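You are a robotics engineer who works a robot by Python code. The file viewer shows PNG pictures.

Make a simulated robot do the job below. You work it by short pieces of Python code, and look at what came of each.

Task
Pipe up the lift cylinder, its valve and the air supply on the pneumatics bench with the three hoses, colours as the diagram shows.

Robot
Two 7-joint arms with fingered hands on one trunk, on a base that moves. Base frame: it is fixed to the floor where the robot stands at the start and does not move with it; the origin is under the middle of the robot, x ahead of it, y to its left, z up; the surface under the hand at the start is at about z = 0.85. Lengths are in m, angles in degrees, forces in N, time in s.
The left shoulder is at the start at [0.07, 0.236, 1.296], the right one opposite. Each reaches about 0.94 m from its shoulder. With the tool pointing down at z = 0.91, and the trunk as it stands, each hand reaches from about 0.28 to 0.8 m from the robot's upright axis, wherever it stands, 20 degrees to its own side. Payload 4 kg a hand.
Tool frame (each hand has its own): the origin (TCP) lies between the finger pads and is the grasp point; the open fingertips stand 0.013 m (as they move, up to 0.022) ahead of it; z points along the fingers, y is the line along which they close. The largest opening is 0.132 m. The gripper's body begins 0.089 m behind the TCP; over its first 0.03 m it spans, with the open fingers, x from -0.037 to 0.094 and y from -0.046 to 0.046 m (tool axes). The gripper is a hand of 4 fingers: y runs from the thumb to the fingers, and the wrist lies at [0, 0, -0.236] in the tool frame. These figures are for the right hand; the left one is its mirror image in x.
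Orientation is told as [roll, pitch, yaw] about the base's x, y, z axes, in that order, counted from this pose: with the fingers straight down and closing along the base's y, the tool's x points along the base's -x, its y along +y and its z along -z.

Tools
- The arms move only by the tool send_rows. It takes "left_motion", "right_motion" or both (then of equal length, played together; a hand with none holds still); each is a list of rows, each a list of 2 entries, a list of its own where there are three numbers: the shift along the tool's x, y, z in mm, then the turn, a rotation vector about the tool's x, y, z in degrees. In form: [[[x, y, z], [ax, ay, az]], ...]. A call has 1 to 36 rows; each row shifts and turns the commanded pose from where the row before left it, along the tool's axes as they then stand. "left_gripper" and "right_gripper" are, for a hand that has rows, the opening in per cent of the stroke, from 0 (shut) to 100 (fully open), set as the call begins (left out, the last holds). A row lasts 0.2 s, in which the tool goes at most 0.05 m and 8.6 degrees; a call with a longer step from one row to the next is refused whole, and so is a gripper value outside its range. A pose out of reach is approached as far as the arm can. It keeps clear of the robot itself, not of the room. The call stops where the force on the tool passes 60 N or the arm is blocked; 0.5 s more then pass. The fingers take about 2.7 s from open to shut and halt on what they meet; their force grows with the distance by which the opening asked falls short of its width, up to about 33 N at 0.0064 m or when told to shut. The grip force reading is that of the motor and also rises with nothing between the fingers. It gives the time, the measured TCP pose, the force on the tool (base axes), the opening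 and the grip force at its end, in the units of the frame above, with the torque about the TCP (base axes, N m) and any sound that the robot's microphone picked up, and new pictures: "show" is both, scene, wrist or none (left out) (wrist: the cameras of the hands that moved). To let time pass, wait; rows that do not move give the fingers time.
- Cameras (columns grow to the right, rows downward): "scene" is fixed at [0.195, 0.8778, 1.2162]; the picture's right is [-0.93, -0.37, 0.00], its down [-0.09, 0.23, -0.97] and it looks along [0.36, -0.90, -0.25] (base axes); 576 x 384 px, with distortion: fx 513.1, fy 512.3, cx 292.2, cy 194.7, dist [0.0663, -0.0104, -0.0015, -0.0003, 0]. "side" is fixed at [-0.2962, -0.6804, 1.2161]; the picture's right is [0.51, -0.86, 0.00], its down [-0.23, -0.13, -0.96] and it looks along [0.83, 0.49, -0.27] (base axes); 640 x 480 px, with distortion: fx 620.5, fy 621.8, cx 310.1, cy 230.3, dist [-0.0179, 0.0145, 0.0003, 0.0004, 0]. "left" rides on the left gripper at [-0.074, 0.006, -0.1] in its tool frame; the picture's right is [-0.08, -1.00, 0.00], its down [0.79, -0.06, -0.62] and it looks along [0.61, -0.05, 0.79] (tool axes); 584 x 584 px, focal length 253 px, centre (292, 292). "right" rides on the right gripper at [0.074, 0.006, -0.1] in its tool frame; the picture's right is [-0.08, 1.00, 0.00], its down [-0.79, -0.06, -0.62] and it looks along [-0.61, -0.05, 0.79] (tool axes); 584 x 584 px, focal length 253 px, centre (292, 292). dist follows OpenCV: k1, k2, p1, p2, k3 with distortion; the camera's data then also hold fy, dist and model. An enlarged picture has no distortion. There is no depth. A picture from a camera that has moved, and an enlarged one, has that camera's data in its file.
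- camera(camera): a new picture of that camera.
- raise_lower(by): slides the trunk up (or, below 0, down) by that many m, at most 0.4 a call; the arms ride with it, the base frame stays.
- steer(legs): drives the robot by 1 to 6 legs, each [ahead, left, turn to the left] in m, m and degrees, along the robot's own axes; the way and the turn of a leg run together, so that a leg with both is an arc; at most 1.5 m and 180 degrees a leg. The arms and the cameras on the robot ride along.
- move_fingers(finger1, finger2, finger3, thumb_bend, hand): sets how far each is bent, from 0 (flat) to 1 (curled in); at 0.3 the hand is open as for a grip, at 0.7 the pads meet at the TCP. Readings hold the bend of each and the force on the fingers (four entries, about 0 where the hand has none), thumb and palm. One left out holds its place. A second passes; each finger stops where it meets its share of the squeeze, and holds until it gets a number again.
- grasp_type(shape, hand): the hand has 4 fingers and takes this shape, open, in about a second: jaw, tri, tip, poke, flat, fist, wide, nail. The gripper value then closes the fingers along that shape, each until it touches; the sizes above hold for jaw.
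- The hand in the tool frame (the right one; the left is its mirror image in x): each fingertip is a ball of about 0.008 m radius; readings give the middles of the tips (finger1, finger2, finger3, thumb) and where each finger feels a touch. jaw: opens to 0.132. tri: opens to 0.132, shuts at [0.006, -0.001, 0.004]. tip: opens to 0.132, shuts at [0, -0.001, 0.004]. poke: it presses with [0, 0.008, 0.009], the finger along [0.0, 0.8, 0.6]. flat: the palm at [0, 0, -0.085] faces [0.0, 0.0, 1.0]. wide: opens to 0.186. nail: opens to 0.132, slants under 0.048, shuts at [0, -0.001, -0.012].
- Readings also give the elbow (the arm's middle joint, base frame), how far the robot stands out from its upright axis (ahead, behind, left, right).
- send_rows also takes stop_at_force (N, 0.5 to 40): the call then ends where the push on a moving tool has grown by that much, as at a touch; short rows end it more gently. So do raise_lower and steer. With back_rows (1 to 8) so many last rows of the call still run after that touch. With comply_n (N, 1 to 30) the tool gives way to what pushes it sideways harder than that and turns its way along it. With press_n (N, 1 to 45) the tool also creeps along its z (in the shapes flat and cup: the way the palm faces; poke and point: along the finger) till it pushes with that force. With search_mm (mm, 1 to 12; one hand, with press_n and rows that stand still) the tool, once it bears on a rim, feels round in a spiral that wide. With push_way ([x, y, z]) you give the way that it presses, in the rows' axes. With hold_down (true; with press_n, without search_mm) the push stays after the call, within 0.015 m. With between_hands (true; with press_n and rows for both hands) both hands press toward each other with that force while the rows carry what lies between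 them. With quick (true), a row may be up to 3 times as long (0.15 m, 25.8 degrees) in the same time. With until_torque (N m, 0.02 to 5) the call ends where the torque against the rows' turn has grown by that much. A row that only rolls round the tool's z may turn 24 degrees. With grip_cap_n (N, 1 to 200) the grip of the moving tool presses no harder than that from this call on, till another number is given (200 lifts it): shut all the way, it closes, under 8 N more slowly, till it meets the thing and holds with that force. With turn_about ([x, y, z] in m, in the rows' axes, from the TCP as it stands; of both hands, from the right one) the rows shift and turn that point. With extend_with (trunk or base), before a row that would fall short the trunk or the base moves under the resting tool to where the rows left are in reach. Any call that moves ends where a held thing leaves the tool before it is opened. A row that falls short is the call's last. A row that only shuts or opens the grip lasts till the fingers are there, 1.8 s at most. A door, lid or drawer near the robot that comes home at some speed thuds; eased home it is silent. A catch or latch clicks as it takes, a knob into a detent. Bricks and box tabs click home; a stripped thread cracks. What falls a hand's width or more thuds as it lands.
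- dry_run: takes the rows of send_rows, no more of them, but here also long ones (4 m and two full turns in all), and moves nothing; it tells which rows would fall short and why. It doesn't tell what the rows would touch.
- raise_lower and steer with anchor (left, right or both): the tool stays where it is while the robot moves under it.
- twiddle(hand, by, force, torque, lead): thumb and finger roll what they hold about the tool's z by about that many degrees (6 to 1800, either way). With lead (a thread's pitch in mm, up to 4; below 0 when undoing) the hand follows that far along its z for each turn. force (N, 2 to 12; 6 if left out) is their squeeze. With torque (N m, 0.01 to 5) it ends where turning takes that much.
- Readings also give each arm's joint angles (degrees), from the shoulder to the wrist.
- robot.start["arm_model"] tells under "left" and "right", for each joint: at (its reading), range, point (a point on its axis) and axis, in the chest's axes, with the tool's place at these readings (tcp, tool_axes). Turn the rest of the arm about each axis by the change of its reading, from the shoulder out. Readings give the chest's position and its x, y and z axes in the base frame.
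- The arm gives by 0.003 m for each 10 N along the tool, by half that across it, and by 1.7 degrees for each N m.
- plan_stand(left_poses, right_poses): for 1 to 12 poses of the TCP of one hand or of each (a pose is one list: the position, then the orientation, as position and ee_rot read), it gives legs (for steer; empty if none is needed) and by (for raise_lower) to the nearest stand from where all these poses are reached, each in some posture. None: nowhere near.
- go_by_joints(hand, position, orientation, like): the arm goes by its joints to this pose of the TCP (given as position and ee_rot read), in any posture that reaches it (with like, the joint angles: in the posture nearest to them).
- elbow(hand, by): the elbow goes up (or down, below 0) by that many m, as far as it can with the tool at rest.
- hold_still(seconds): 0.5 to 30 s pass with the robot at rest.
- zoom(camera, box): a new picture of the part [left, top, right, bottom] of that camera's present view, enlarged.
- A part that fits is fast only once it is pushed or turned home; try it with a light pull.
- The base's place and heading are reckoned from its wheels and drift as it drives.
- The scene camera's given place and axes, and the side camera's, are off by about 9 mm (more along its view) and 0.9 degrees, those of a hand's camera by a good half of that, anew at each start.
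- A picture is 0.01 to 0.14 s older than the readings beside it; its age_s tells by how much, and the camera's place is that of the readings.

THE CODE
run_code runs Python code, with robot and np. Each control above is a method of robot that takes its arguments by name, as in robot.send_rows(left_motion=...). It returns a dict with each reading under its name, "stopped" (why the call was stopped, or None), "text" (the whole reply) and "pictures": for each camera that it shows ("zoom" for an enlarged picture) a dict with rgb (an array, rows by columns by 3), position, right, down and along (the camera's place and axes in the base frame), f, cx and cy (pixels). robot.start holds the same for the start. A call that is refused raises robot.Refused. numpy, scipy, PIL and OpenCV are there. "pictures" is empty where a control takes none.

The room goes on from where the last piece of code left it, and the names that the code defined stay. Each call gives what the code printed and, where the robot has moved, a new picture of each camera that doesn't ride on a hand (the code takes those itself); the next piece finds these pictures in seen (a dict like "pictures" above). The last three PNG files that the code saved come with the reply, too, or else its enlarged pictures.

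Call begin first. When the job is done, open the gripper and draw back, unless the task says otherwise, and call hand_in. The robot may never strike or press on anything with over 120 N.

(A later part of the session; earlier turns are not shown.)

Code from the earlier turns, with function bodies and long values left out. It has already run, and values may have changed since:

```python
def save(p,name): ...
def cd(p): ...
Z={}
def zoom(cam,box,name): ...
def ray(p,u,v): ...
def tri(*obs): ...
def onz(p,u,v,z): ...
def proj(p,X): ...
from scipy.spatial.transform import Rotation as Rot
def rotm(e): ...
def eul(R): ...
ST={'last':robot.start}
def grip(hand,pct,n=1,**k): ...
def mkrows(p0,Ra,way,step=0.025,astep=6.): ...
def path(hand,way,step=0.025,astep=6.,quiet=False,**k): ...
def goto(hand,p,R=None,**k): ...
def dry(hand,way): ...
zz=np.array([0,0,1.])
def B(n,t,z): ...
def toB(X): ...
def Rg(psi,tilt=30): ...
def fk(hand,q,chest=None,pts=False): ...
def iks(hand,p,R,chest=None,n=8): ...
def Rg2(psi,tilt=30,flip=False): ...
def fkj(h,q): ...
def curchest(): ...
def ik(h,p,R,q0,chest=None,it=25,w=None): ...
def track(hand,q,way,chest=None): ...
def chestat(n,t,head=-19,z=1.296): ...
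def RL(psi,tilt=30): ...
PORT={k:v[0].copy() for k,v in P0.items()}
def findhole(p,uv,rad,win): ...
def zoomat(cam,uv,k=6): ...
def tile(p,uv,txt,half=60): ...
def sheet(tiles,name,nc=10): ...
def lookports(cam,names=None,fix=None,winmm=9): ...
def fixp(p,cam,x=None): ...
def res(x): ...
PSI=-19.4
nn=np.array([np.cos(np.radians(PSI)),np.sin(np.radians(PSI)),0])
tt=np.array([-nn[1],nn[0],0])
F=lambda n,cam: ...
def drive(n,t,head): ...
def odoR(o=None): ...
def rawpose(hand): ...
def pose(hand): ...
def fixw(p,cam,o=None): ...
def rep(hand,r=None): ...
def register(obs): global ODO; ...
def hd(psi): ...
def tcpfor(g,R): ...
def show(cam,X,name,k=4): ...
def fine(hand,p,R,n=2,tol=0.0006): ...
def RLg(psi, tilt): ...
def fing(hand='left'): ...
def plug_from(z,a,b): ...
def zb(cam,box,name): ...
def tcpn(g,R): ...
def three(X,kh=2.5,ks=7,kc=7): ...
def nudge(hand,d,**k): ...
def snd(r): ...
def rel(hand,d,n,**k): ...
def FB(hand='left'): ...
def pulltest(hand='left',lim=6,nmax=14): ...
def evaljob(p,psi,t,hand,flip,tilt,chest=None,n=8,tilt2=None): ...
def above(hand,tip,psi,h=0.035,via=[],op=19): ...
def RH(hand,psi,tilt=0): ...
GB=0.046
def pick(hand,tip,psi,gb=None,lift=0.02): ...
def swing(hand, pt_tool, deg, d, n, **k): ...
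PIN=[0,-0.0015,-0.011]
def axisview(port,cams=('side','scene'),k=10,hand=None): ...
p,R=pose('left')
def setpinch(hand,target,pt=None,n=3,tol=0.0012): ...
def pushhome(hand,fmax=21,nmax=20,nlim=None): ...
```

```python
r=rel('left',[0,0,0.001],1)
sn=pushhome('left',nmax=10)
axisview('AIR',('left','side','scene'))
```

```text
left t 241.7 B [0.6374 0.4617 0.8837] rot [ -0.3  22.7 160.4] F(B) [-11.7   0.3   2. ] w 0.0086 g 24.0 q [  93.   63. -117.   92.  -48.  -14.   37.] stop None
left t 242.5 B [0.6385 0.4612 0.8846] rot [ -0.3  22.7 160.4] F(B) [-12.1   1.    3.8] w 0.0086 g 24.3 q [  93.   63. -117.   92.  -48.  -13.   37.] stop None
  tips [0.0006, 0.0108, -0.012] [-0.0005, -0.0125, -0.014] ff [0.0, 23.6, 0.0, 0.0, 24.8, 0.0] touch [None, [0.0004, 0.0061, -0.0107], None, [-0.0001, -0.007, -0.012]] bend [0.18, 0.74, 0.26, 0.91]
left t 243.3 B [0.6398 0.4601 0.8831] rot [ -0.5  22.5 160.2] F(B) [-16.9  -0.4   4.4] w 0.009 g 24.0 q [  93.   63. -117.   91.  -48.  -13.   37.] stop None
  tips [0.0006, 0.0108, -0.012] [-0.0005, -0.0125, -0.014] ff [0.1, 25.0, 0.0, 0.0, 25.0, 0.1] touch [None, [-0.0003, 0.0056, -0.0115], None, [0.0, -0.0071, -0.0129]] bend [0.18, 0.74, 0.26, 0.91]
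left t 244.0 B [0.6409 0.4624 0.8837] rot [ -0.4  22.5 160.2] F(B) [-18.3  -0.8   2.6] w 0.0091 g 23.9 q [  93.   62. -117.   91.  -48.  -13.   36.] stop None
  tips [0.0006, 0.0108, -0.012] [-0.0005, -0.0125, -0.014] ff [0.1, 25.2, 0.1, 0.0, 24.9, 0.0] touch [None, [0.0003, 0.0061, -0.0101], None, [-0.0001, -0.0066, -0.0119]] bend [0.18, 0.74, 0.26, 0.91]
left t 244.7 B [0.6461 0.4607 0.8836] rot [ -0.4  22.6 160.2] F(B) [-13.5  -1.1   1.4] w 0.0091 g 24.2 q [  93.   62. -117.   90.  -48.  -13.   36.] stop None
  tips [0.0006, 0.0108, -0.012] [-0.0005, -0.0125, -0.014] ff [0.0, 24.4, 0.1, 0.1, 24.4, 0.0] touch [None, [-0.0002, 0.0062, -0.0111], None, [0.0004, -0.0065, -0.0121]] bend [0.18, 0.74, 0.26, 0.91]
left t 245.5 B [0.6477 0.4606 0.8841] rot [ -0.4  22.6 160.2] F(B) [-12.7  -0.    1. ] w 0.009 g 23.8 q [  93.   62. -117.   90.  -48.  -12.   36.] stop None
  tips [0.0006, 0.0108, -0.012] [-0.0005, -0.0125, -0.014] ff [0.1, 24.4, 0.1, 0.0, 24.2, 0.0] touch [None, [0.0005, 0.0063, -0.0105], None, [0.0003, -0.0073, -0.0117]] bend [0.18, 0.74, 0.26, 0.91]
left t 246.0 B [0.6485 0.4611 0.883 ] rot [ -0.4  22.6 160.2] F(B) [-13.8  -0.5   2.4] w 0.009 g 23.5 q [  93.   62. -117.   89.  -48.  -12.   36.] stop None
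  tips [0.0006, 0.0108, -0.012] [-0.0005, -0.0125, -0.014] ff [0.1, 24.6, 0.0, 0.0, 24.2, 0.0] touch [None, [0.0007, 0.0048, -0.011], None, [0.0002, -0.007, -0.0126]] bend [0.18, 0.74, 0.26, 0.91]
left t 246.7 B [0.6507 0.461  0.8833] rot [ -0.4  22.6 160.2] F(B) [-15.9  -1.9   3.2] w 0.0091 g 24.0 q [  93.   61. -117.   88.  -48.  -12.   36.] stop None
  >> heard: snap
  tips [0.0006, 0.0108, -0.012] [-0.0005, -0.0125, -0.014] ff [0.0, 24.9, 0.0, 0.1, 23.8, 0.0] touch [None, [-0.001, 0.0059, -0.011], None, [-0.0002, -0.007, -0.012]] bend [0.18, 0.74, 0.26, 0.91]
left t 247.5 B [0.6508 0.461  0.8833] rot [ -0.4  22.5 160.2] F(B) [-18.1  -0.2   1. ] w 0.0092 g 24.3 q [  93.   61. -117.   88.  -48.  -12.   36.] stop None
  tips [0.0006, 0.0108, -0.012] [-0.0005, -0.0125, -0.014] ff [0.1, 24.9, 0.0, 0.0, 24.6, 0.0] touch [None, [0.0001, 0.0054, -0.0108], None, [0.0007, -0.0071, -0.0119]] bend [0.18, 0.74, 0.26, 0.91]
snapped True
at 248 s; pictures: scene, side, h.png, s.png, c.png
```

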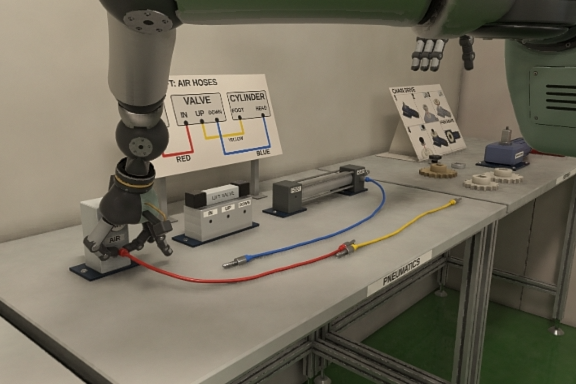

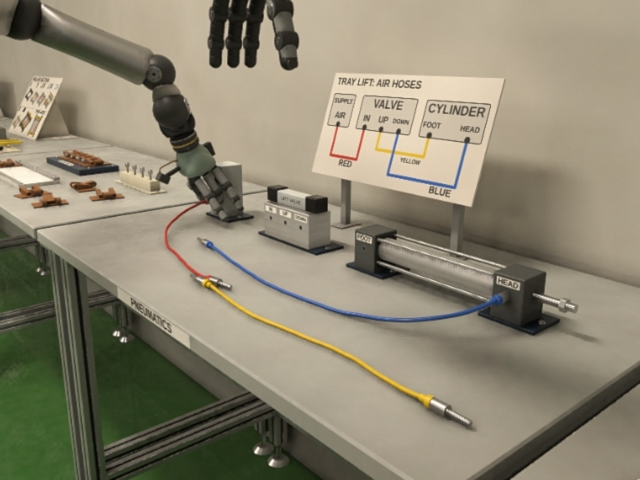

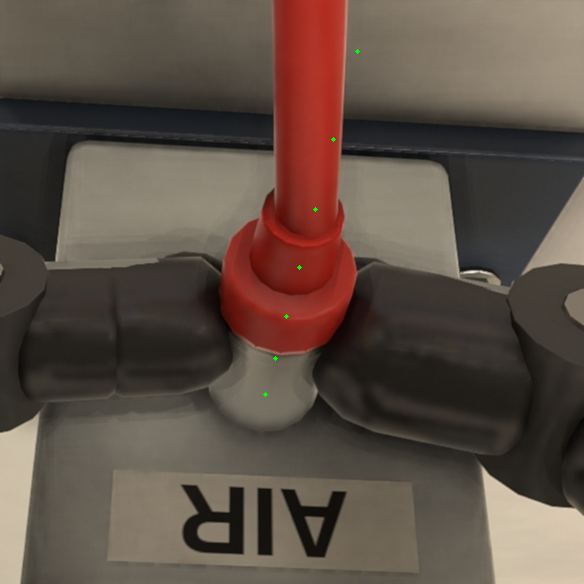

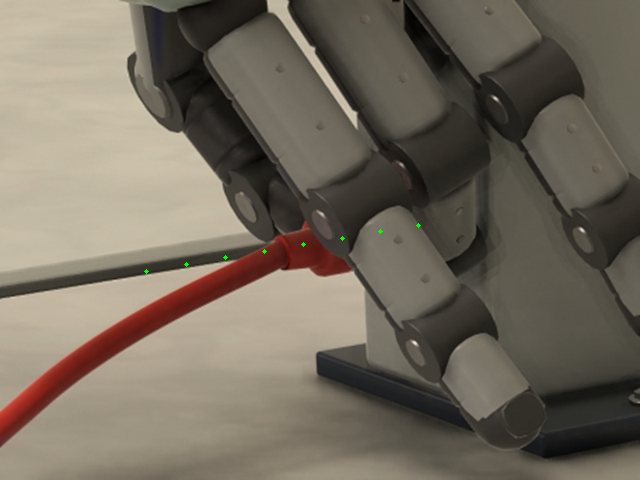

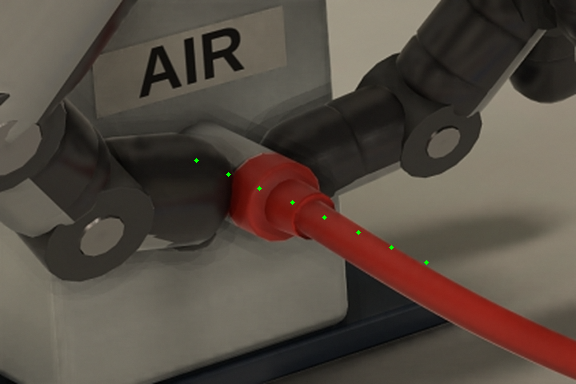

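```python
pulltest()
r=rel('left',[0.0015,0,0],1)
r=grip('left',19,2); r=grip('left',19,3); rep('left'); fing()
r=rel('left',[-0.012,0,0.002],3,stop_at_force=5)
r=rel('left',[-0.03,0,0.05],6,stop_at_force=5)
z=show('scene',PORT['AIR']-0.015*nn,'c0',7)
r=path('left',[(B(0.54,0.42,0.99),RL(0,10))])
z=zb('scene',[190,200,400,300],'c'); z=zb('side',[150,200,300,310],'s')
```

```text
left t 248.2 B [0.6507 0.4609 0.8834] rot [ -0.4  22.6 160.2] F(B) [-11.8  -0.5   0. ] w 0.009 g 24.2 q [  93.   61. -117.   89.  -48.  -12.   36.] stop None
left t 248.8 B [0.6503 0.4616 0.8839] rot [ -0.4  22.8 160.3] F(B) [-4.4  1.1  0. ] w 0.0086 g 23.6 q [  93.   62. -116.   90.  -48.  -13.   36.] stop None
left t 249.1 B [0.6501 0.4615 0.884 ] rot [ -0.4  22.8 160.3] F(B) [-3.3  2.1  0.6] w 0.0086 g 24.2 q [  93.   62. -116.   90.  -48.  -13.   36.] stop None
left t 249.7 B [0.65   0.4614 0.8841] rot [ -0.3  22.8 160.3] F(B) [-1.9  0.7 -0.5] w 0.0081 g 24.0 q [  93.   62. -116.   90.  -48.  -13.   36.] stop None
left t 250.2 B [0.6492 0.4606 0.8848] rot [ -0.3  22.9 160.3] F(B) [-0.2  1.7  0.7] w 0.0079 g 24.6 q [  93.   62. -116.   90.  -48.  -13.   36.] stop None
left t 250.6 B [0.649  0.4606 0.8848] rot [ -0.3  23.  160.4] F(B) [ 3.9  3.5 -0.2] w 0.0079 g 24.2 q [  93.   62. -116.   90.  -48.  -13.   36.] stop None
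left t 250.9 B [0.6489 0.4606 0.8848] rot [ -0.2  23.  160.4] F(B) [5.2 0.2 0.2] w 0.0079 g 23.7 q [  93.   62. -116.   90.  -48.  -13.   36.] stop None
left t 251.2 B [0.6483 0.4618 0.8841] rot [ -0.2  23.  160.4] F(B) [7.8 0.3 1.2] w 0.0075 g 23.8 q [  93.   62. -116.   90.  -48.  -13.   36.] stop None
left t 251.5 B [0.6484 0.4618 0.8841] rot [ -0.2  23.  160.4] F(B) [4.7 0.9 0.2] w 0.0075 g 24.2 q [  93.   62. -116.   90.  -48.  -13.   36.] stop None
left t 254.9 B [0.6499 0.4609 0.8865] rot [ -0.3  22.9 160.4] F(B) [ 0.3 -0.3 -0.8] w 0.0259 g 0.1 q [  93.   62. -116.   90.  -48.  -13.   36.] stop None
  tips [0.0007, 0.021, -0.0107] [-0.0004, -0.0227, -0.0124] ff [0.0, 0.1, 0.0, 0.0, 0.1, 0.1] touch None bend [0.01, 0.68, 0.01, 0.52]
left t 255.8 B [0.6364 0.46   0.8862] rot [ -0.3  22.9 160.3] F(B) [0.9 0.4 0.2] w 0.0259 g 0.0 q [  93.   64. -116.   93.  -49.  -14.   37.] stop None
left t 258.6 B [0.6041 0.4621 0.9366] rot [ -0.3  22.9 160.4] F(B) [ 0.5 -0.3  0. ] w 0.0259 g 0.1 q [  98.   70. -113.  103.  -58.  -16.   40.] stop None
left t 259.9 B [0.5407 0.4198 0.9907] rot [  0.   10.4 180. ] F(B) [-0.4 -0.3  0. ] w 0.0259 g 0.0 q [ 110.   63. -114.  109.  -78.   -4.   75.] stop None
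at 260 s; pictures: scene, side, c0.png, c.png, s.png
```

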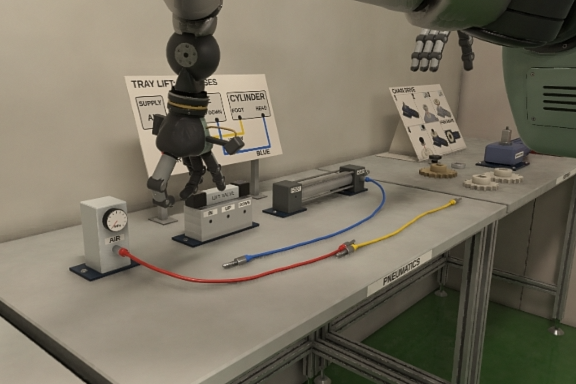

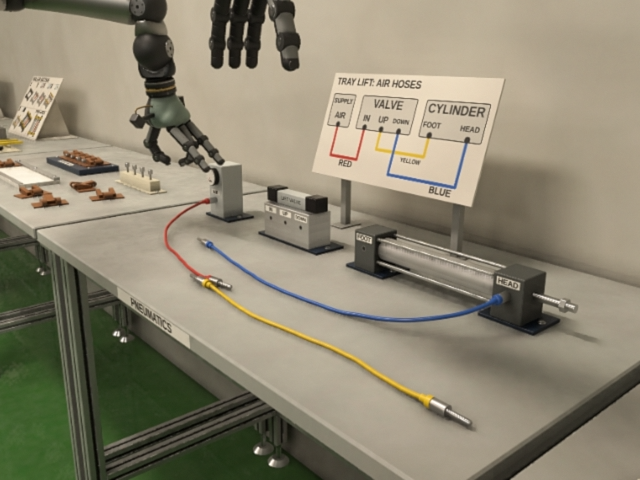

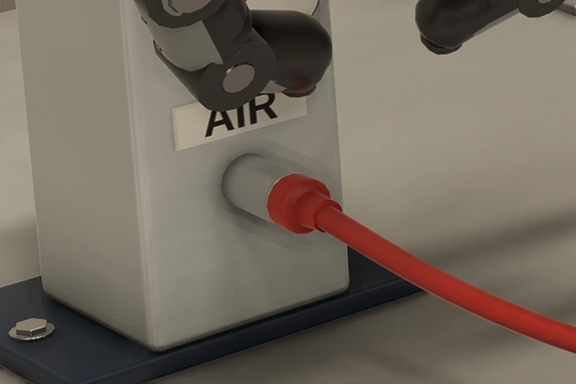

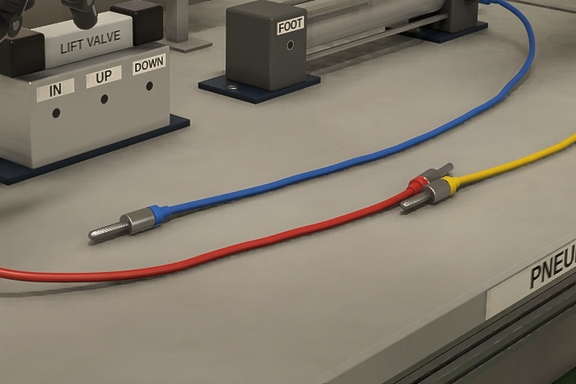

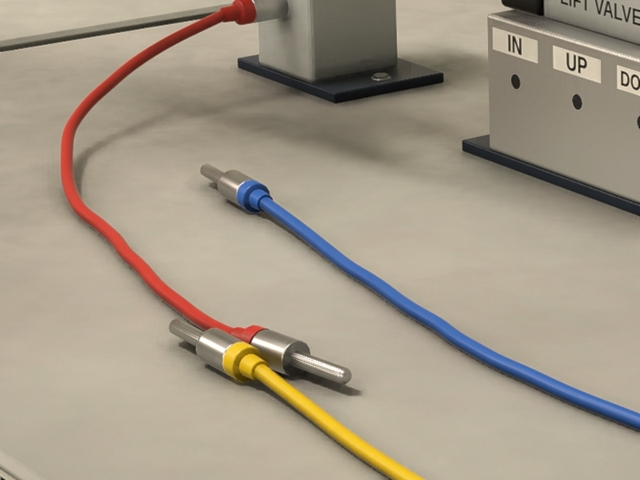

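```python
def plug2(a_s,a_c,b_s,b_c):
    a,e=tri((Z['s'],*a_s),(Z['c'],*a_c)); b,e2=tri((Z['s'],*b_s),(Z['c'],*b_c)); psi=np.degrees(np.arctan2(*(a-b)[[1,0]]))
    print(toB(a),e,toB(b),e2,psi); t=a+0.0033*hd(psi); t[2]=0.857; return t,psi
tip,psi=plug2((206,170),(94,236),(264,203),(167,210))
g=tip-GB*hd(psi); R=RL(psi,0)
for f in [[-0.034,0.111,-0.012],[0.034,0.111,-0.012],[0,-0.06,-0.03]]: print(toB(tcpn(g,R)+R@f))
rtip,rpsi=plug2((343,375),(450,168),(235,333),(410,190))
ytip,ypsi=plug2((176,326),(407,205),(261,370),(458,181))
```

```text
[0.5337 0.3281 0.857 ] [0.001, 0.001] [0.5282 0.2661 0.8574] [0.0001, 0.0001] 65.55094823973802
[0.639  0.2418 0.857 ]
[0.645  0.3095 0.857 ]
[0.4717 0.2907 0.875 ]
[0.4367 0.0599 0.8562] [0.0016, 0.0016] [0.4279 0.1227 0.858 ] [0.0009, 0.0009] -101.3800837065744
[0.4143 0.1453 0.8573] [0.0015, 0.0015] [0.4146 0.0819 0.8573] [0.0015, 0.0015] 70.88339930293303
at 260 s; pictures: none, as the robot has not moved
```

```python
above('left',tip,psi,via=[(B(0.52,0.3,0.99),RL(50,0))])
```

```text
every row is in reach
left t 263.1 B [0.533  0.2827 0.8796] rot [  -0.4   -0.4 -114.2] F(B) [ 0.3 -0.8 -0.1] w 0.0259 g 0.0 q [  96.   41. -117.   96.  -66.    3.  150.] stop None
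[281.3777 372.2995] [308.3409 152.6918]
at 264 s; pictures: scene, side, h.png
```

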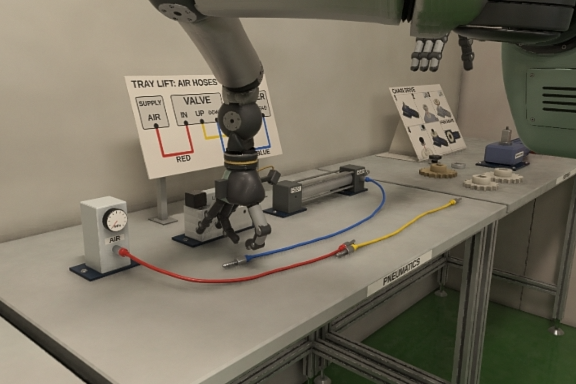

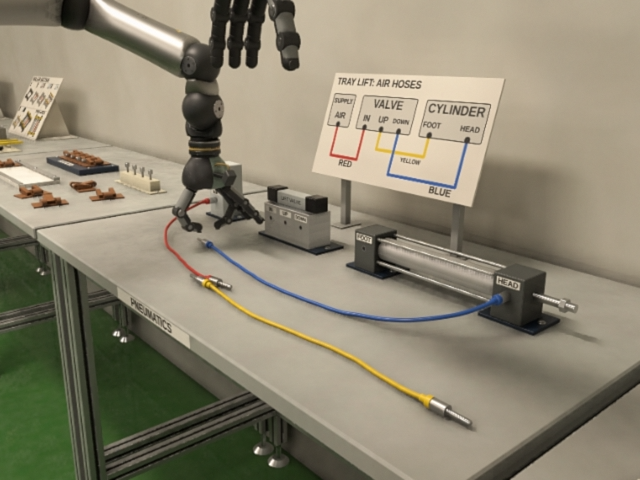

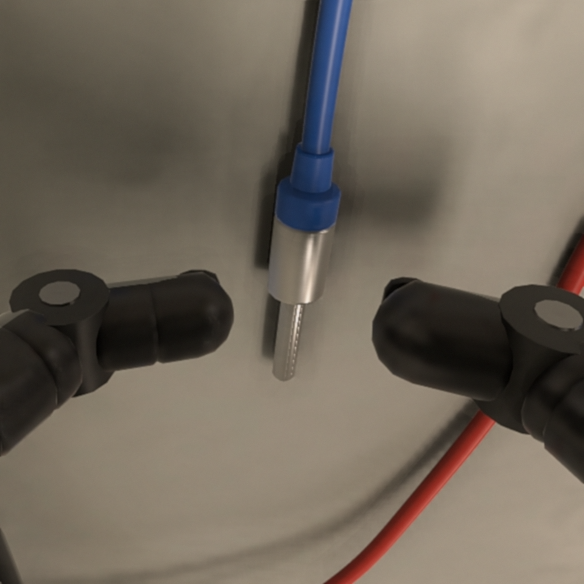

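```python
tip,psi=plug_from(Z['h'],(284,370),(316,154)); print(toB(tip),psi)
ok=pick('left',tip,psi,lift=0.025)
D=toB(PORT['DOWN'])
way=[(B(0.533,0.26,0.878),RL(PSI+62,0)),(B(0.546,0.22,0.882),RL(PSI+40,0)),(B(0.57,0.18,0.884),RL(PSI+18,0)),(B(0.592,D[1],0.884),RL(PSI,0))]
print(dry('left',way+[(B(0.65,D[1],0.884),RL(PSI,0))]))
if ok and ST['last']['left_width']>0.005:
  for w in way:
    r=path('left',[w],step=0.01,astep=4); fing()
    if r['stopped']: break
axisview('DOWN',('left','side','scene'),8)
```

```text
[0.5333 0.3306 0.857 ] 64.61588061415956
left t 265.2 B [0.5306 0.2842 0.855 ] rot [  -0.3   -0.2 -115.7] F(B) [ 0.1 -0.2  0. ] w 0.0259 g 0.0 q [  93.   40. -118.   94.  -64.    1.  148.] stop None
STOPPED stopped in row 7 (left hand): the force on the tool changed by as much as was asked; the commanded pose now lies on the row's line, as far along as the tool got
left t 267.1 B [0.53   0.2864 0.8471] rot [  -0.1   -0.5 -115.2] F(B) [1.5 0.5 0.4] w 0.026 g 0.0 q [  92.   40. -118.   94.  -63.   -0.  148.] stop stopped in row 7 (left hand): the force on the tool changed by as much as was asked; the commanded pose now lies on the row's line, as far along as the tool got
  tips [0.0007, 0.021, -0.0107] [-0.0006, -0.0214, -0.0128] ff [0.0, 0.0, 0.0, 0.0, 0.5, 0.0] touch [None, None, None, [-0.0003, -0.0228, -0.0036]] bend [0.01, 0.68, 0.01, 0.52]
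left t 268.6 B [0.5301 0.2861 0.8471] rot [   0.1   -0.3 -115.1] F(B) [0.  0.2 3.9] w 0.0249 g 0.0 q [  92.   40. -118.   94.  -63.   -0.  148.] stop None
  tips [0.0, 0.0198, -0.0105] [-0.0002, -0.0223, -0.0123] ff [0.0, 1.9, 0.0, 0.0, 2.3, 0.1] touch [None, [0.0026, 0.0162, -0.0041], None, [0.0004, -0.0218, -0.0028]] bend [0.01, 0.68, 0.01, 0.51]
left t 270.7 B [0.5332 0.2845 0.849 ] rot [   1.3   -0.1 -115.2] F(B) [ 2.6 -0.6  6.3] w 0.009 g 6.1 q [  92.   40. -118.   95.  -63.   -2.  148.] stop None
  tips [-0.0002, 0.0109, -0.0109] [0.0004, -0.0166, -0.0136] ff [3.0, 4.5, 2.5, 0.0, 4.6, 0.0] touch [[-0.0235, 0.095, 0.0009], [0.0002, 0.0046, -0.0098], [0.0233, 0.0942, 0.0012], [0.0012, -0.0096, -0.0109]] bend [0.08, 0.73, 0.1, 0.55]
left t 272.2 B [0.5317 0.286  0.8582] rot [   0.2   -0.3 -115.3] F(B) [ 0.3 -0.2  0.8] w 0.009 g 5.8 q [  93.   41. -117.   95.  -64.    0.  148.] stop None
  tips [-0.0002, 0.0109, -0.0109] [0.0004, -0.0166, -0.0136] ff [0.8, 4.6, 0.4, 0.0, 4.5, 0.1] touch [[-0.0235, 0.0834, 0.0079], [0.0001, 0.0045, -0.0105], [0.023, 0.083, 0.0083], [0.0011, -0.0087, -0.0111]] bend [0.21, 0.73, 0.22, 0.55]
left t 273.1 B [0.5325 0.2864 0.8587] rot [   0.3   -0.3 -115.3] F(B) [0.9 0.  1.9] w 0.0073 g 14.1 q [  93.   41. -117.   95.  -64.    0.  148.] stop None
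  tips [-0.0005, 0.0105, -0.0107] [-0.0001, -0.0146, -0.0124] ff [0.9, 11.8, 0.8, 0.0, 11.8, 0.0] touch [[-0.0227, 0.0801, 0.0094], [-0.0006, 0.0052, -0.011], [0.0231, 0.0794, 0.0089], [0.0005, -0.0087, -0.0112]] bend [0.25, 0.74, 0.24, 0.56]
left t 273.9 B [0.5305 0.2869 0.8716] rot [  -0.    -0.2 -115.2] F(B) [-0.7  0.2 -0.1] w 0.0073 g 13.9 q [  94.   41. -116.   96.  -66.    1.  149.] stop None
every row is in reach
left fingertips at the last pose, as now bent (base frame): [[0.621, -0.137, 0.88], [0.665, -0.08, 0.894], [0.664, -0.153, 0.88], [0.674, -0.056, 0.896]]
left t 275.6 B [0.5338 0.2573 0.8772] rot [  -0.1    0.1 -137.1] F(B) [ 1.6 -0.6 -0.3] w 0.0073 g 14.4 q [  97.   36. -119.   95.  -65.    3.  131.] stop None
  tips [-0.0005, 0.0105, -0.0107] [-0.0001, -0.0146, -0.0124] ff [0.0, 11.8, 0.0, 0.0, 12.0, 0.0] touch [None, [0.0002, 0.0043, -0.0111], None, [-0.0004, -0.0094, -0.0109]] bend [0.26, 0.74, 0.26, 0.56]
left t 277.9 B [0.546  0.2198 0.881 ] rot [   0.     0.3 -159.4] F(B) [ 0.2 -0.2 -0.6] w 0.0073 g 13.8 q [  98.   30. -120.   91.  -64.    6.  111.] stop None
  tips [-0.0005, 0.0105, -0.0107] [-0.0001, -0.0146, -0.0124] ff [0.0, 12.0, 0.1, 0.0, 11.9, 0.0] touch [None, [0.0002, 0.0053, -0.0104], None, [0.0001, -0.0096, -0.0108]] bend [0.26, 0.74, 0.26, 0.56]
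left t 279.4 B [0.569  0.1817 0.8834] rot [  0.4  -0.2 178.6] F(B) [ 0.2 -0.  -0.1] w 0.0073 g 14.0 q [  98.   22. -123.   82.  -61.   12.   90.] stop None
  tips [-0.0005, 0.0105, -0.0107] [-0.0001, -0.0146, -0.0124] ff [0.0, 11.9, 0.1, 0.0, 11.9, 0.0] touch [None, [0.0005, 0.0044, -0.0111], None, [-0.0002, -0.009, -0.0112]] bend [0.26, 0.74, 0.26, 0.56]
left t 280.9 B [0.5932 0.1576 0.8841] rot [ -0.2  -0.1 160.2] F(B) [ 0.4 -0.2 -0.7] w 0.0073 g 13.9 q [  99.   15. -126.   73.  -59.   17.   71.] stop None
  tips [-0.0005, 0.0105, -0.0107] [-0.0001, -0.0146, -0.0124] ff [0.0, 12.0, 0.0, 0.0, 11.9, 0.0] touch [None, [0.0005, 0.0043, -0.0109], None, [0.0005, -0.0091, -0.0112]] bend [0.26, 0.74, 0.26, 0.56]
at 281 s; pictures: scene, side, h.png, s.png, c.png
```

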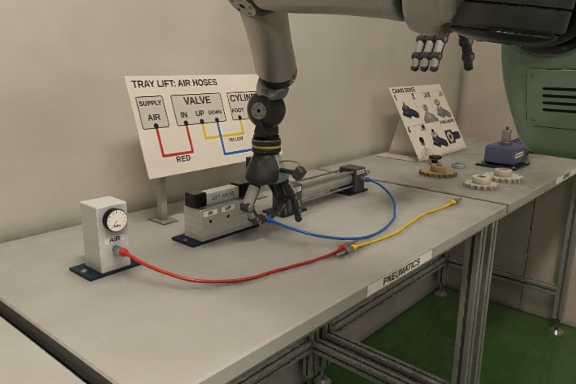

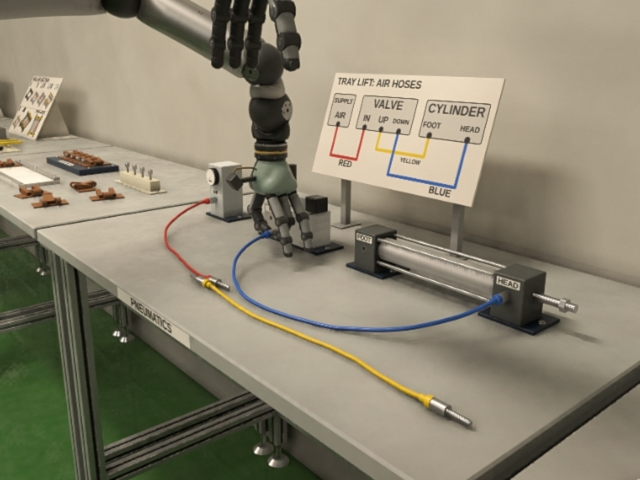

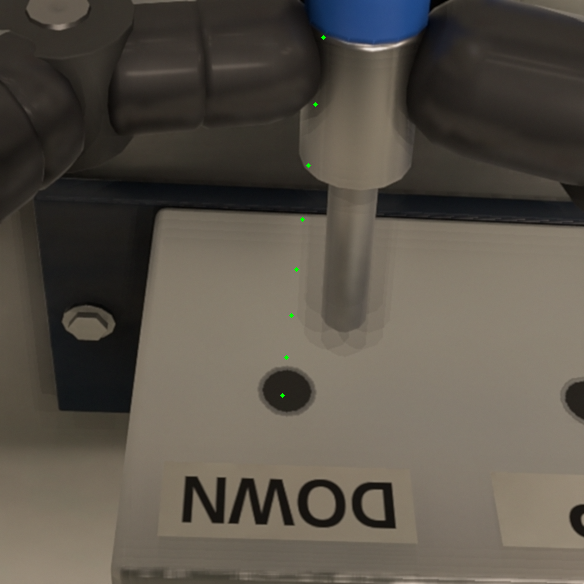

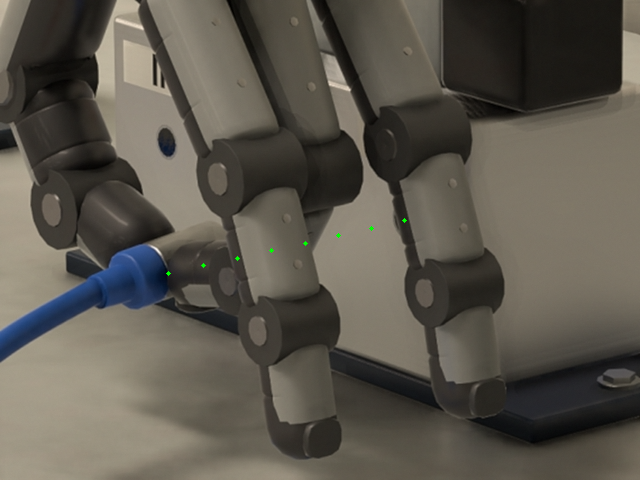

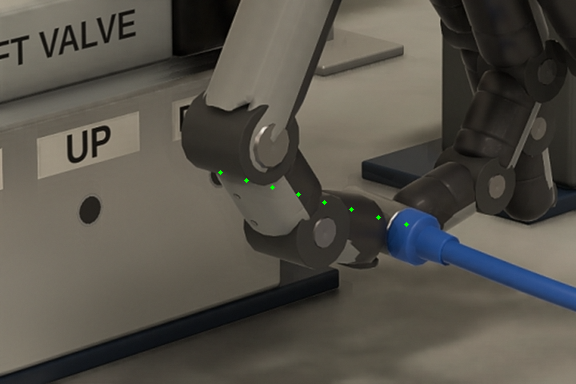

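```python
def onplane(z,u,v,P,N):
    o,d=ray(z,u,v); return o+d*((P-o)@N)/(d@N)
Xb,e=tri((Z['s'],100,291),(Z['c'],447,251)); print('boot',toB(Xb),e)
p,R=pose('left')
Xt=onplane(Z['h'],346,311,p+R@[0,0,-0.0114],R[:,2]); print('tip',toB(Xt),R.T@(Xt-p),np.linalg.norm(Xt-Xb))
Xh=onplane(Z['h'],287,390,PORT['DOWN'],zz); print('hole',toB(Xh),toB(PORT['DOWN']))
d=toB(Xh-Xt)-[0.009,0,0]; print(d)
r=rel('left',d,5)
axisview('DOWN',('left','side','scene'),8)
```

```text
boot [0.5723 0.1589 0.8926] [0.0007, 0.0007]
tip [0.6375 0.1635 0.8955] [ 0.0443 -0.0062 -0.0114] 0.06548301200761868
hole [0.6583 0.1565 0.8948] [0.6597 0.1558 0.8948]
[ 0.0117 -0.0069 -0.0007]
left t 282.4 B [0.6035 0.1483 0.8843] rot [ -0.2  -0.1 160.3] F(B) [ 1.2 -0.3 -0.2] w 0.0073 g 14.3 q [  98.   13. -127.   69.  -59.   19.   69.] stop None
at 282 s; pictures: scene, side, h.png, s.png, c.png
```

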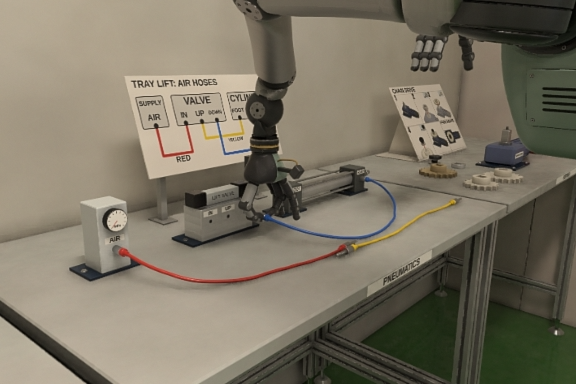

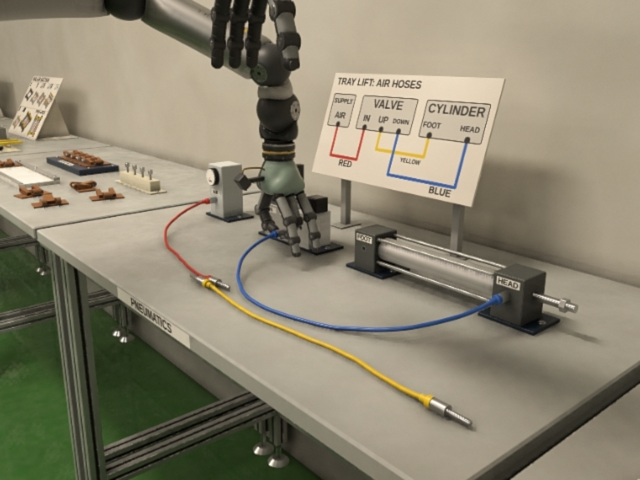

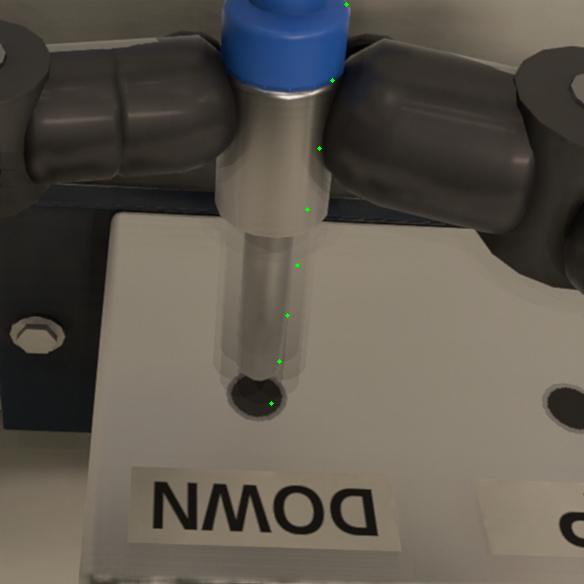

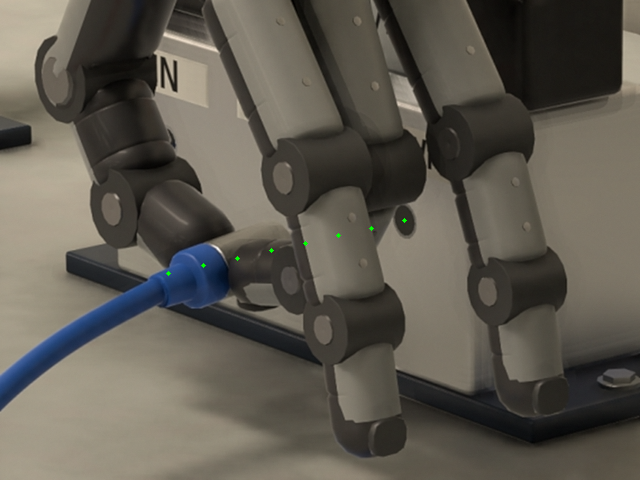

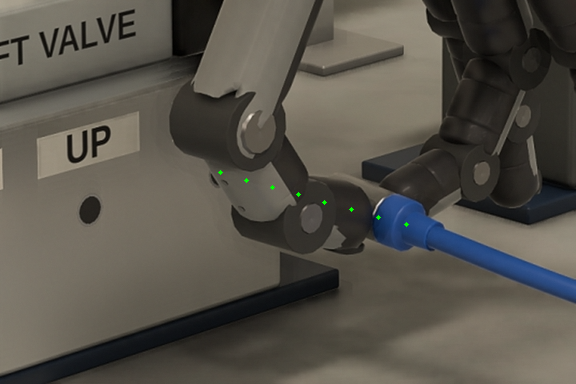

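```python
def yawabout(hand,pt_tool,deg,d=(0,0,0),n=3,**k):
    p,R=pose(hand); c=p+R@np.array(pt_tool); way=[]
    for i in range(1,n+1):
        Ri=Rot.from_rotvec(np.radians(deg)*i/n*zz).as_matrix()@R
        way.append((c+B(*d)*i/n-Ri@np.array(pt_tool),Ri))
    return path(hand,way,step=0.05,astep=8,**k)
TIPT=[0.0443,-0.0062,-0.0114]
r=yawabout('left',TIPT,-3.5,[0.002,0.0004,0])
z=show('left',PORT['DOWN']-0.01*nn,'h0',5)
r=rel('left',[0.024,0,0],14,stop_at_force=4); fing()
axisview('DOWN',('left','side'),8)
```

```text
left t 283.4 B [0.6058 0.1514 0.8843] rot [ -0.1  -0.1 157.2] F(B) [ 0.1 -0.3  0.3] w 0.0073 g 14.3 q [  98.   13. -127.   68.  -60.   19.   66.] stop None
left t 285.6 B [0.6158 0.1521 0.8841] rot [ -0.2  -0.1 157.2] F(B) [-2.4 -0.2 -0.5] w 0.0072 g 13.7 q [  97.   11. -127.   65.  -60.   21.   64.] stop stopped in row 8 (left hand): the force on the tool changed by as much as was asked; the commanded pose now lies on the row's line, as far along as the tool got
  tips [-0.0005, 0.0105, -0.0107] [-0.0001, -0.0146, -0.0124] ff [0.1, 11.9, 0.0, 0.0, 11.9, 0.0] touch [None, [-0.0002, 0.0054, -0.0109], None, [0.0016, -0.009, -0.0121]] bend [0.26, 0.74, 0.26, 0.56]
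at 286 s; pictures: scene, side, h0.png, h.png, s.png
```

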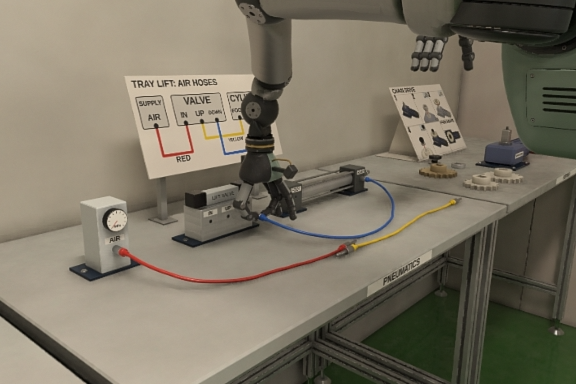

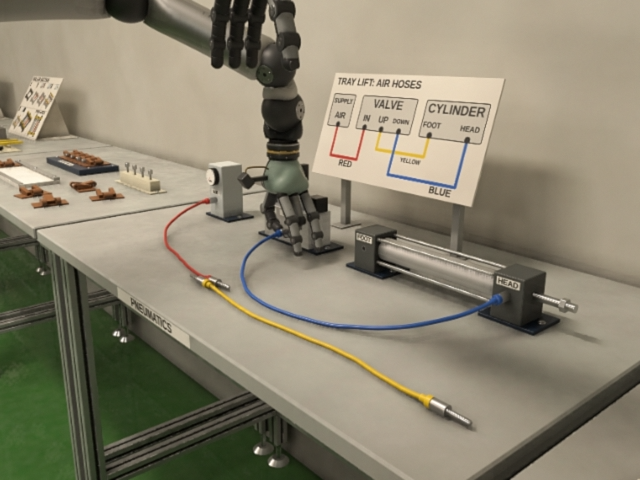

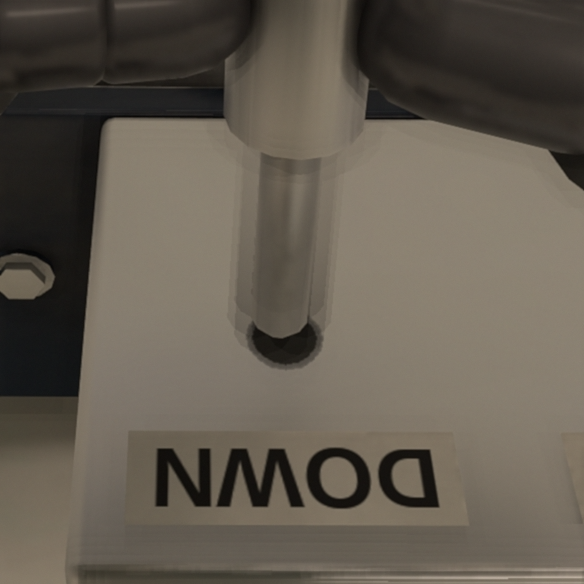

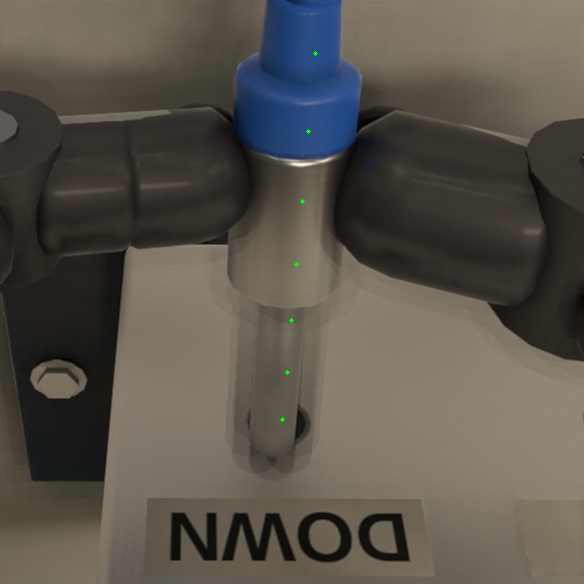

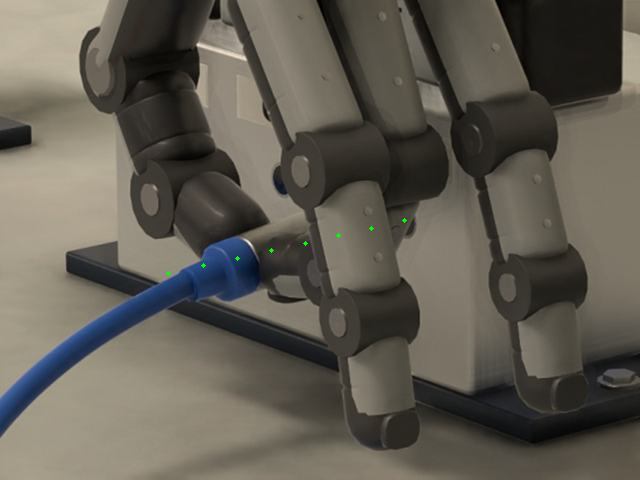

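```python
z=Z['h']
Xh=onplane(z,278,422,PORT['DOWN'],nn); Xt=onplane(z,272,436,PORT['DOWN']-0.0033*nn,nn)
print('tip - hole',toB(Xt-Xh),toB(Xh))
p,R=pose('left'); print(R.T@(Xt-p))
Xb=onplane(Z['s'],190,283,B(0,0.1545,0),tt); print('boot',toB(Xb))
r=rel('left',[-0.007,0,0],4)
axisview('DOWN',('left','side','scene'),10)
```

```text
tip - hole [-0.0033 -0.0013  0.0049] [0.6597 0.1552 0.8953]
[ 0.0404 -0.0043 -0.0161]
boot [0.5949 0.1545 0.8918]
left t 286.6 B [0.6091 0.1518 0.8849] rot [ -0.2  -0.1 157.2] F(B) [-0.4 -0.9 -0.7] w 0.0072 g 13.7 q [  98.   13. -126.   67.  -60.   20.   65.] stop None
at 287 s; pictures: scene, side, h.png, s.png, c.png
```

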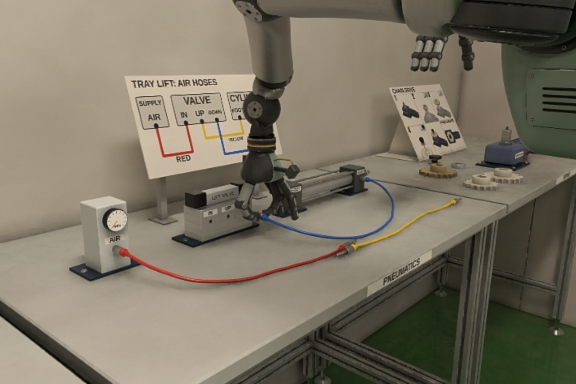

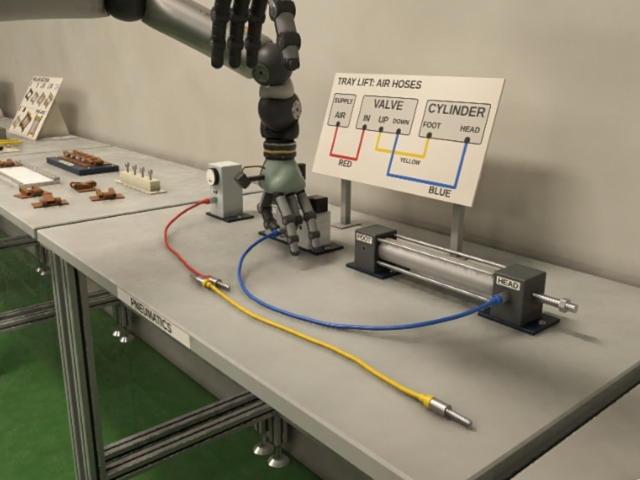

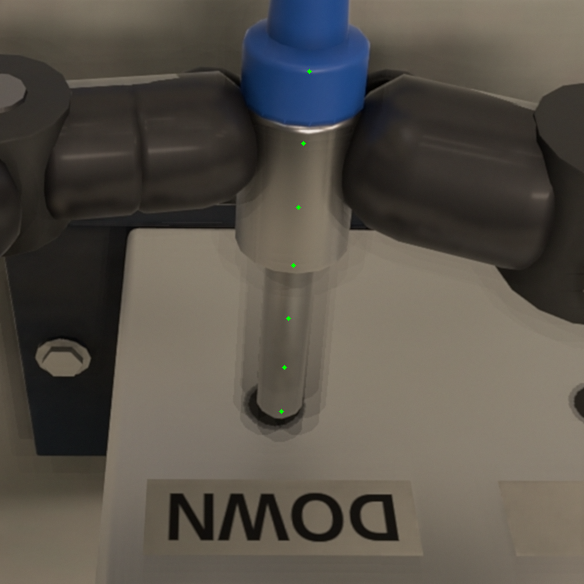

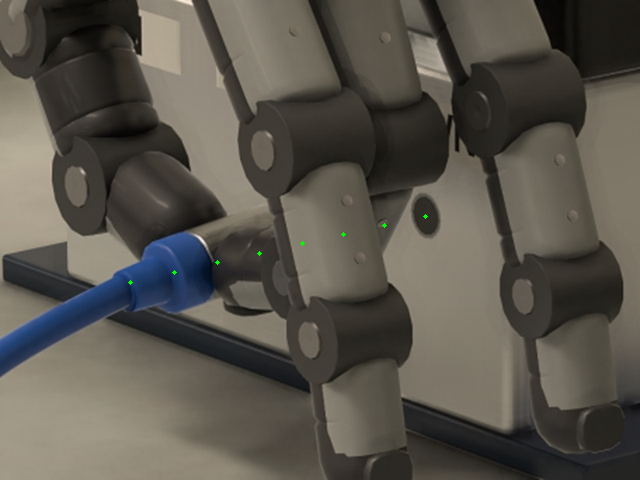

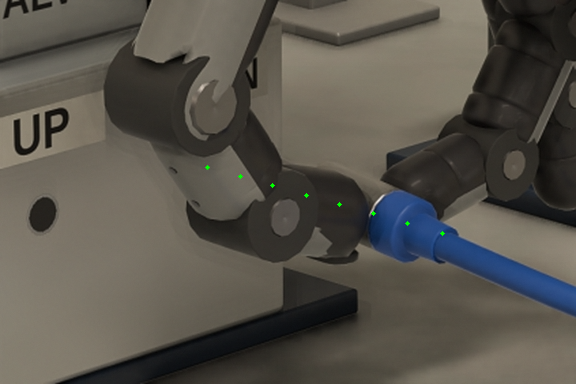

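```python
TIPT=[0.042,-0.0043,-0.0161]
r=swing('left',TIPT,-4.5,[0,-0.0005,-0.0054],4)
z=show('left',PORT['DOWN']-0.01*nn,'h0',5)
r=rel('left',[0.016,0,0],10,stop_at_force=3.5); fing()
axisview('DOWN',('left','side'),10)
```

```text
left t 288.0 B [0.6077 0.1511 0.8806] rot [  0.1  -4.6 156.9] F(B) [ 0.1  0.3 -0.1] w 0.0072 g 13.7 q [  96.   10. -128.   60.  -62.   27.   61.] stop None
left t 290.9 B [0.6247 0.1533 0.8815] rot [  0.1  -4.5 156.9] F(B) [-0.9  1.2  2.4] w 0.0077 g 13.9 q [  94.    7. -127.   52.  -65.   28.   56.] stop stopped in row 10 (left hand): the force on the tool changed by as much as was asked; the commanded pose now lies on the row's line, as far along as the tool got
  tips [-0.0005, 0.0105, -0.0107] [-0.0001, -0.0146, -0.0124] ff [0.0, 13.2, 0.0, 0.0, 13.6, 0.1] touch [None, [0.0001, 0.0059, -0.0108], None, [0.0013, -0.0096, -0.0112]] bend [0.26, 0.74, 0.27, 0.56]
at 291 s; pictures: scene, side, h0.png, h.png, s.png
```

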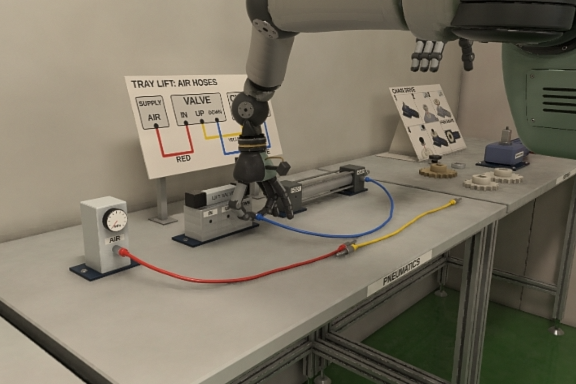

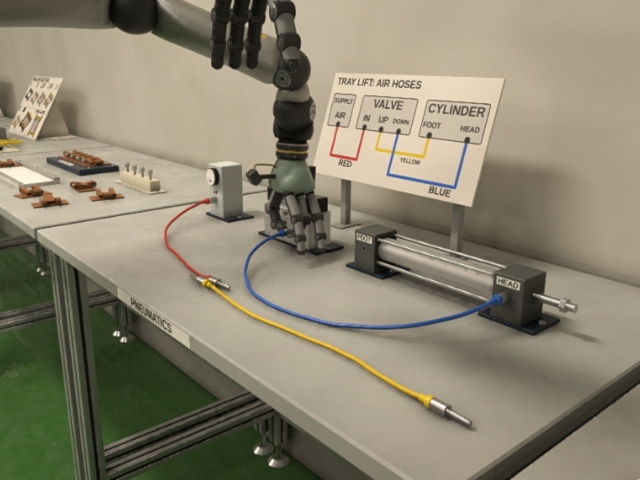

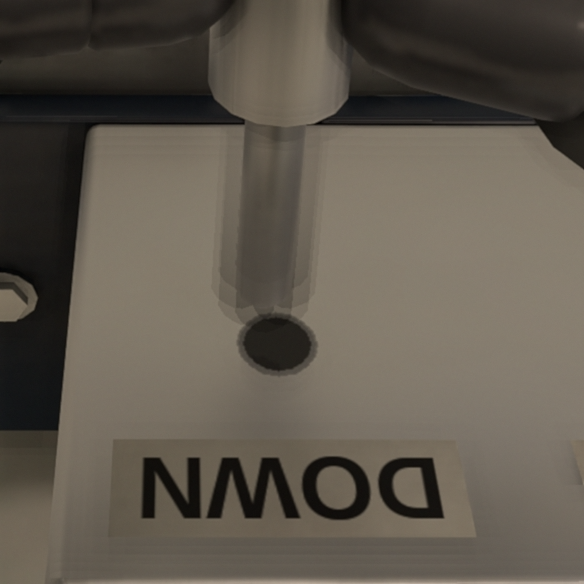

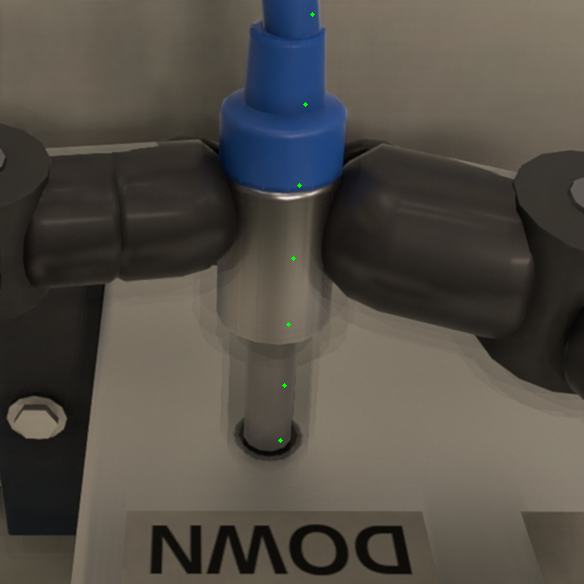

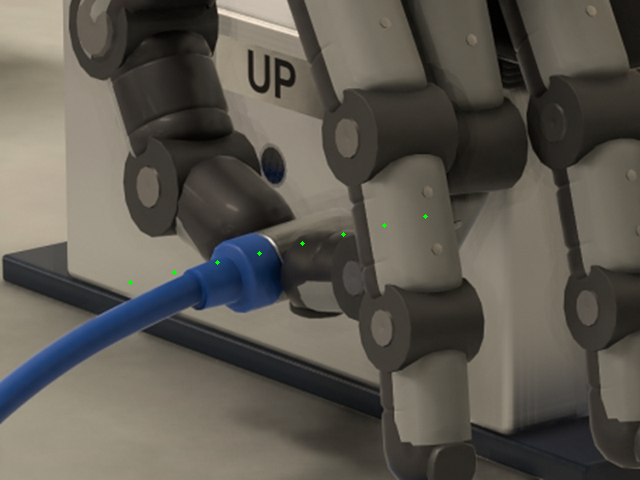

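```python
r=rel('left',[0.001,0,0.0032],3,stop_at_force=5); fing()
r=grip('left',0,2,grip_cap_n=18)
for i in range(4):
    r=rel('left',[0.002,0,0],2,stop_at_force=8); fing()
    if r['stopped'] or -FB()[0]>9: break
axisview('DOWN',('left','side'),10)
```

```text
left t 291.6 B [0.6231 0.1514 0.8836] rot [  0.1  -4.6 157. ] F(B) [-1.6  1.  -0.4] w 0.0075 g 14.3 q [  94.    7. -127.   52.  -65.   28.   56.] stop None
  tips [-0.0005, 0.0105, -0.0107] [-0.0001, -0.0146, -0.0124] ff [0.0, 12.4, 0.0, 0.0, 12.9, 0.0] touch [None, [-0.0003, 0.0058, -0.0111], None, [0.0004, -0.0092, -0.0114]] bend [0.26, 0.74, 0.27, 0.56]
left t 292.8 B [0.6249 0.1517 0.8856] rot [  0.1  -4.6 156.9] F(B) [-4.4  0.9 -1.7] w 0.0069 g 17.6 q [  94.    7. -127.   52.  -65.   29.   55.] stop None
  tips [-0.0005, 0.0105, -0.0107] [-0.0001, -0.0146, -0.0124] ff [0.0, 14.8, 0.0, 0.0, 15.8, 0.1] touch [None, [-0.0004, 0.0044, -0.0109], None, [0.0004, -0.0089, -0.0116]] bend [0.26, 0.74, 0.27, 0.9]
left t 293.6 B [0.628  0.1519 0.8852] rot [  0.1  -4.6 157. ] F(B) [-4.1  1.1 -0.3] w 0.007 g 18.0 q [  94.    7. -127.   51.  -65.   29.   55.] stop None
  tips [-0.0005, 0.0105, -0.0107] [-0.0001, -0.0146, -0.0124] ff [0.0, 15.1, 0.0, 0.1, 16.0, 0.1] touch [None, [-0.0001, 0.0048, -0.0104], None, [0.0014, -0.0085, -0.011]] bend [0.26, 0.74, 0.27, 0.9]
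left t 294.2 B [0.6294 0.1507 0.8846] rot [  0.2  -4.6 157. ] F(B) [-4.3 -0.1 -0.7] w 0.007 g 18.1 q [  94.    6. -128.   50.  -65.   30.   54.] stop None
  tips [-0.0005, 0.0105, -0.0107] [-0.0001, -0.0146, -0.0124] ff [0.1, 15.1, 0.0, 0.0, 16.0, 0.0] touch [None, [0.0, 0.0049, -0.0106], None, [0.0014, -0.0094, -0.0114]] bend [0.26, 0.74, 0.27, 0.9]
left t 295.0 B [0.6318 0.1512 0.8846] rot [  0.1  -4.6 157. ] F(B) [-4.6  0.3 -1.1] w 0.007 g 17.9 q [  94.    6. -128.   49.  -65.   30.   54.] stop None
  tips [-0.0005, 0.0105, -0.0107] [-0.0001, -0.0146, -0.0124] ff [0.0, 15.2, 0.0, 0.0, 15.9, 0.1] touch [None, [0.0006, 0.0051, -0.0113], None, [0.0, -0.0087, -0.0111]] bend [0.26, 0.74, 0.27, 0.9]
at 295 s; pictures: scene, side, h.png, s.png
```

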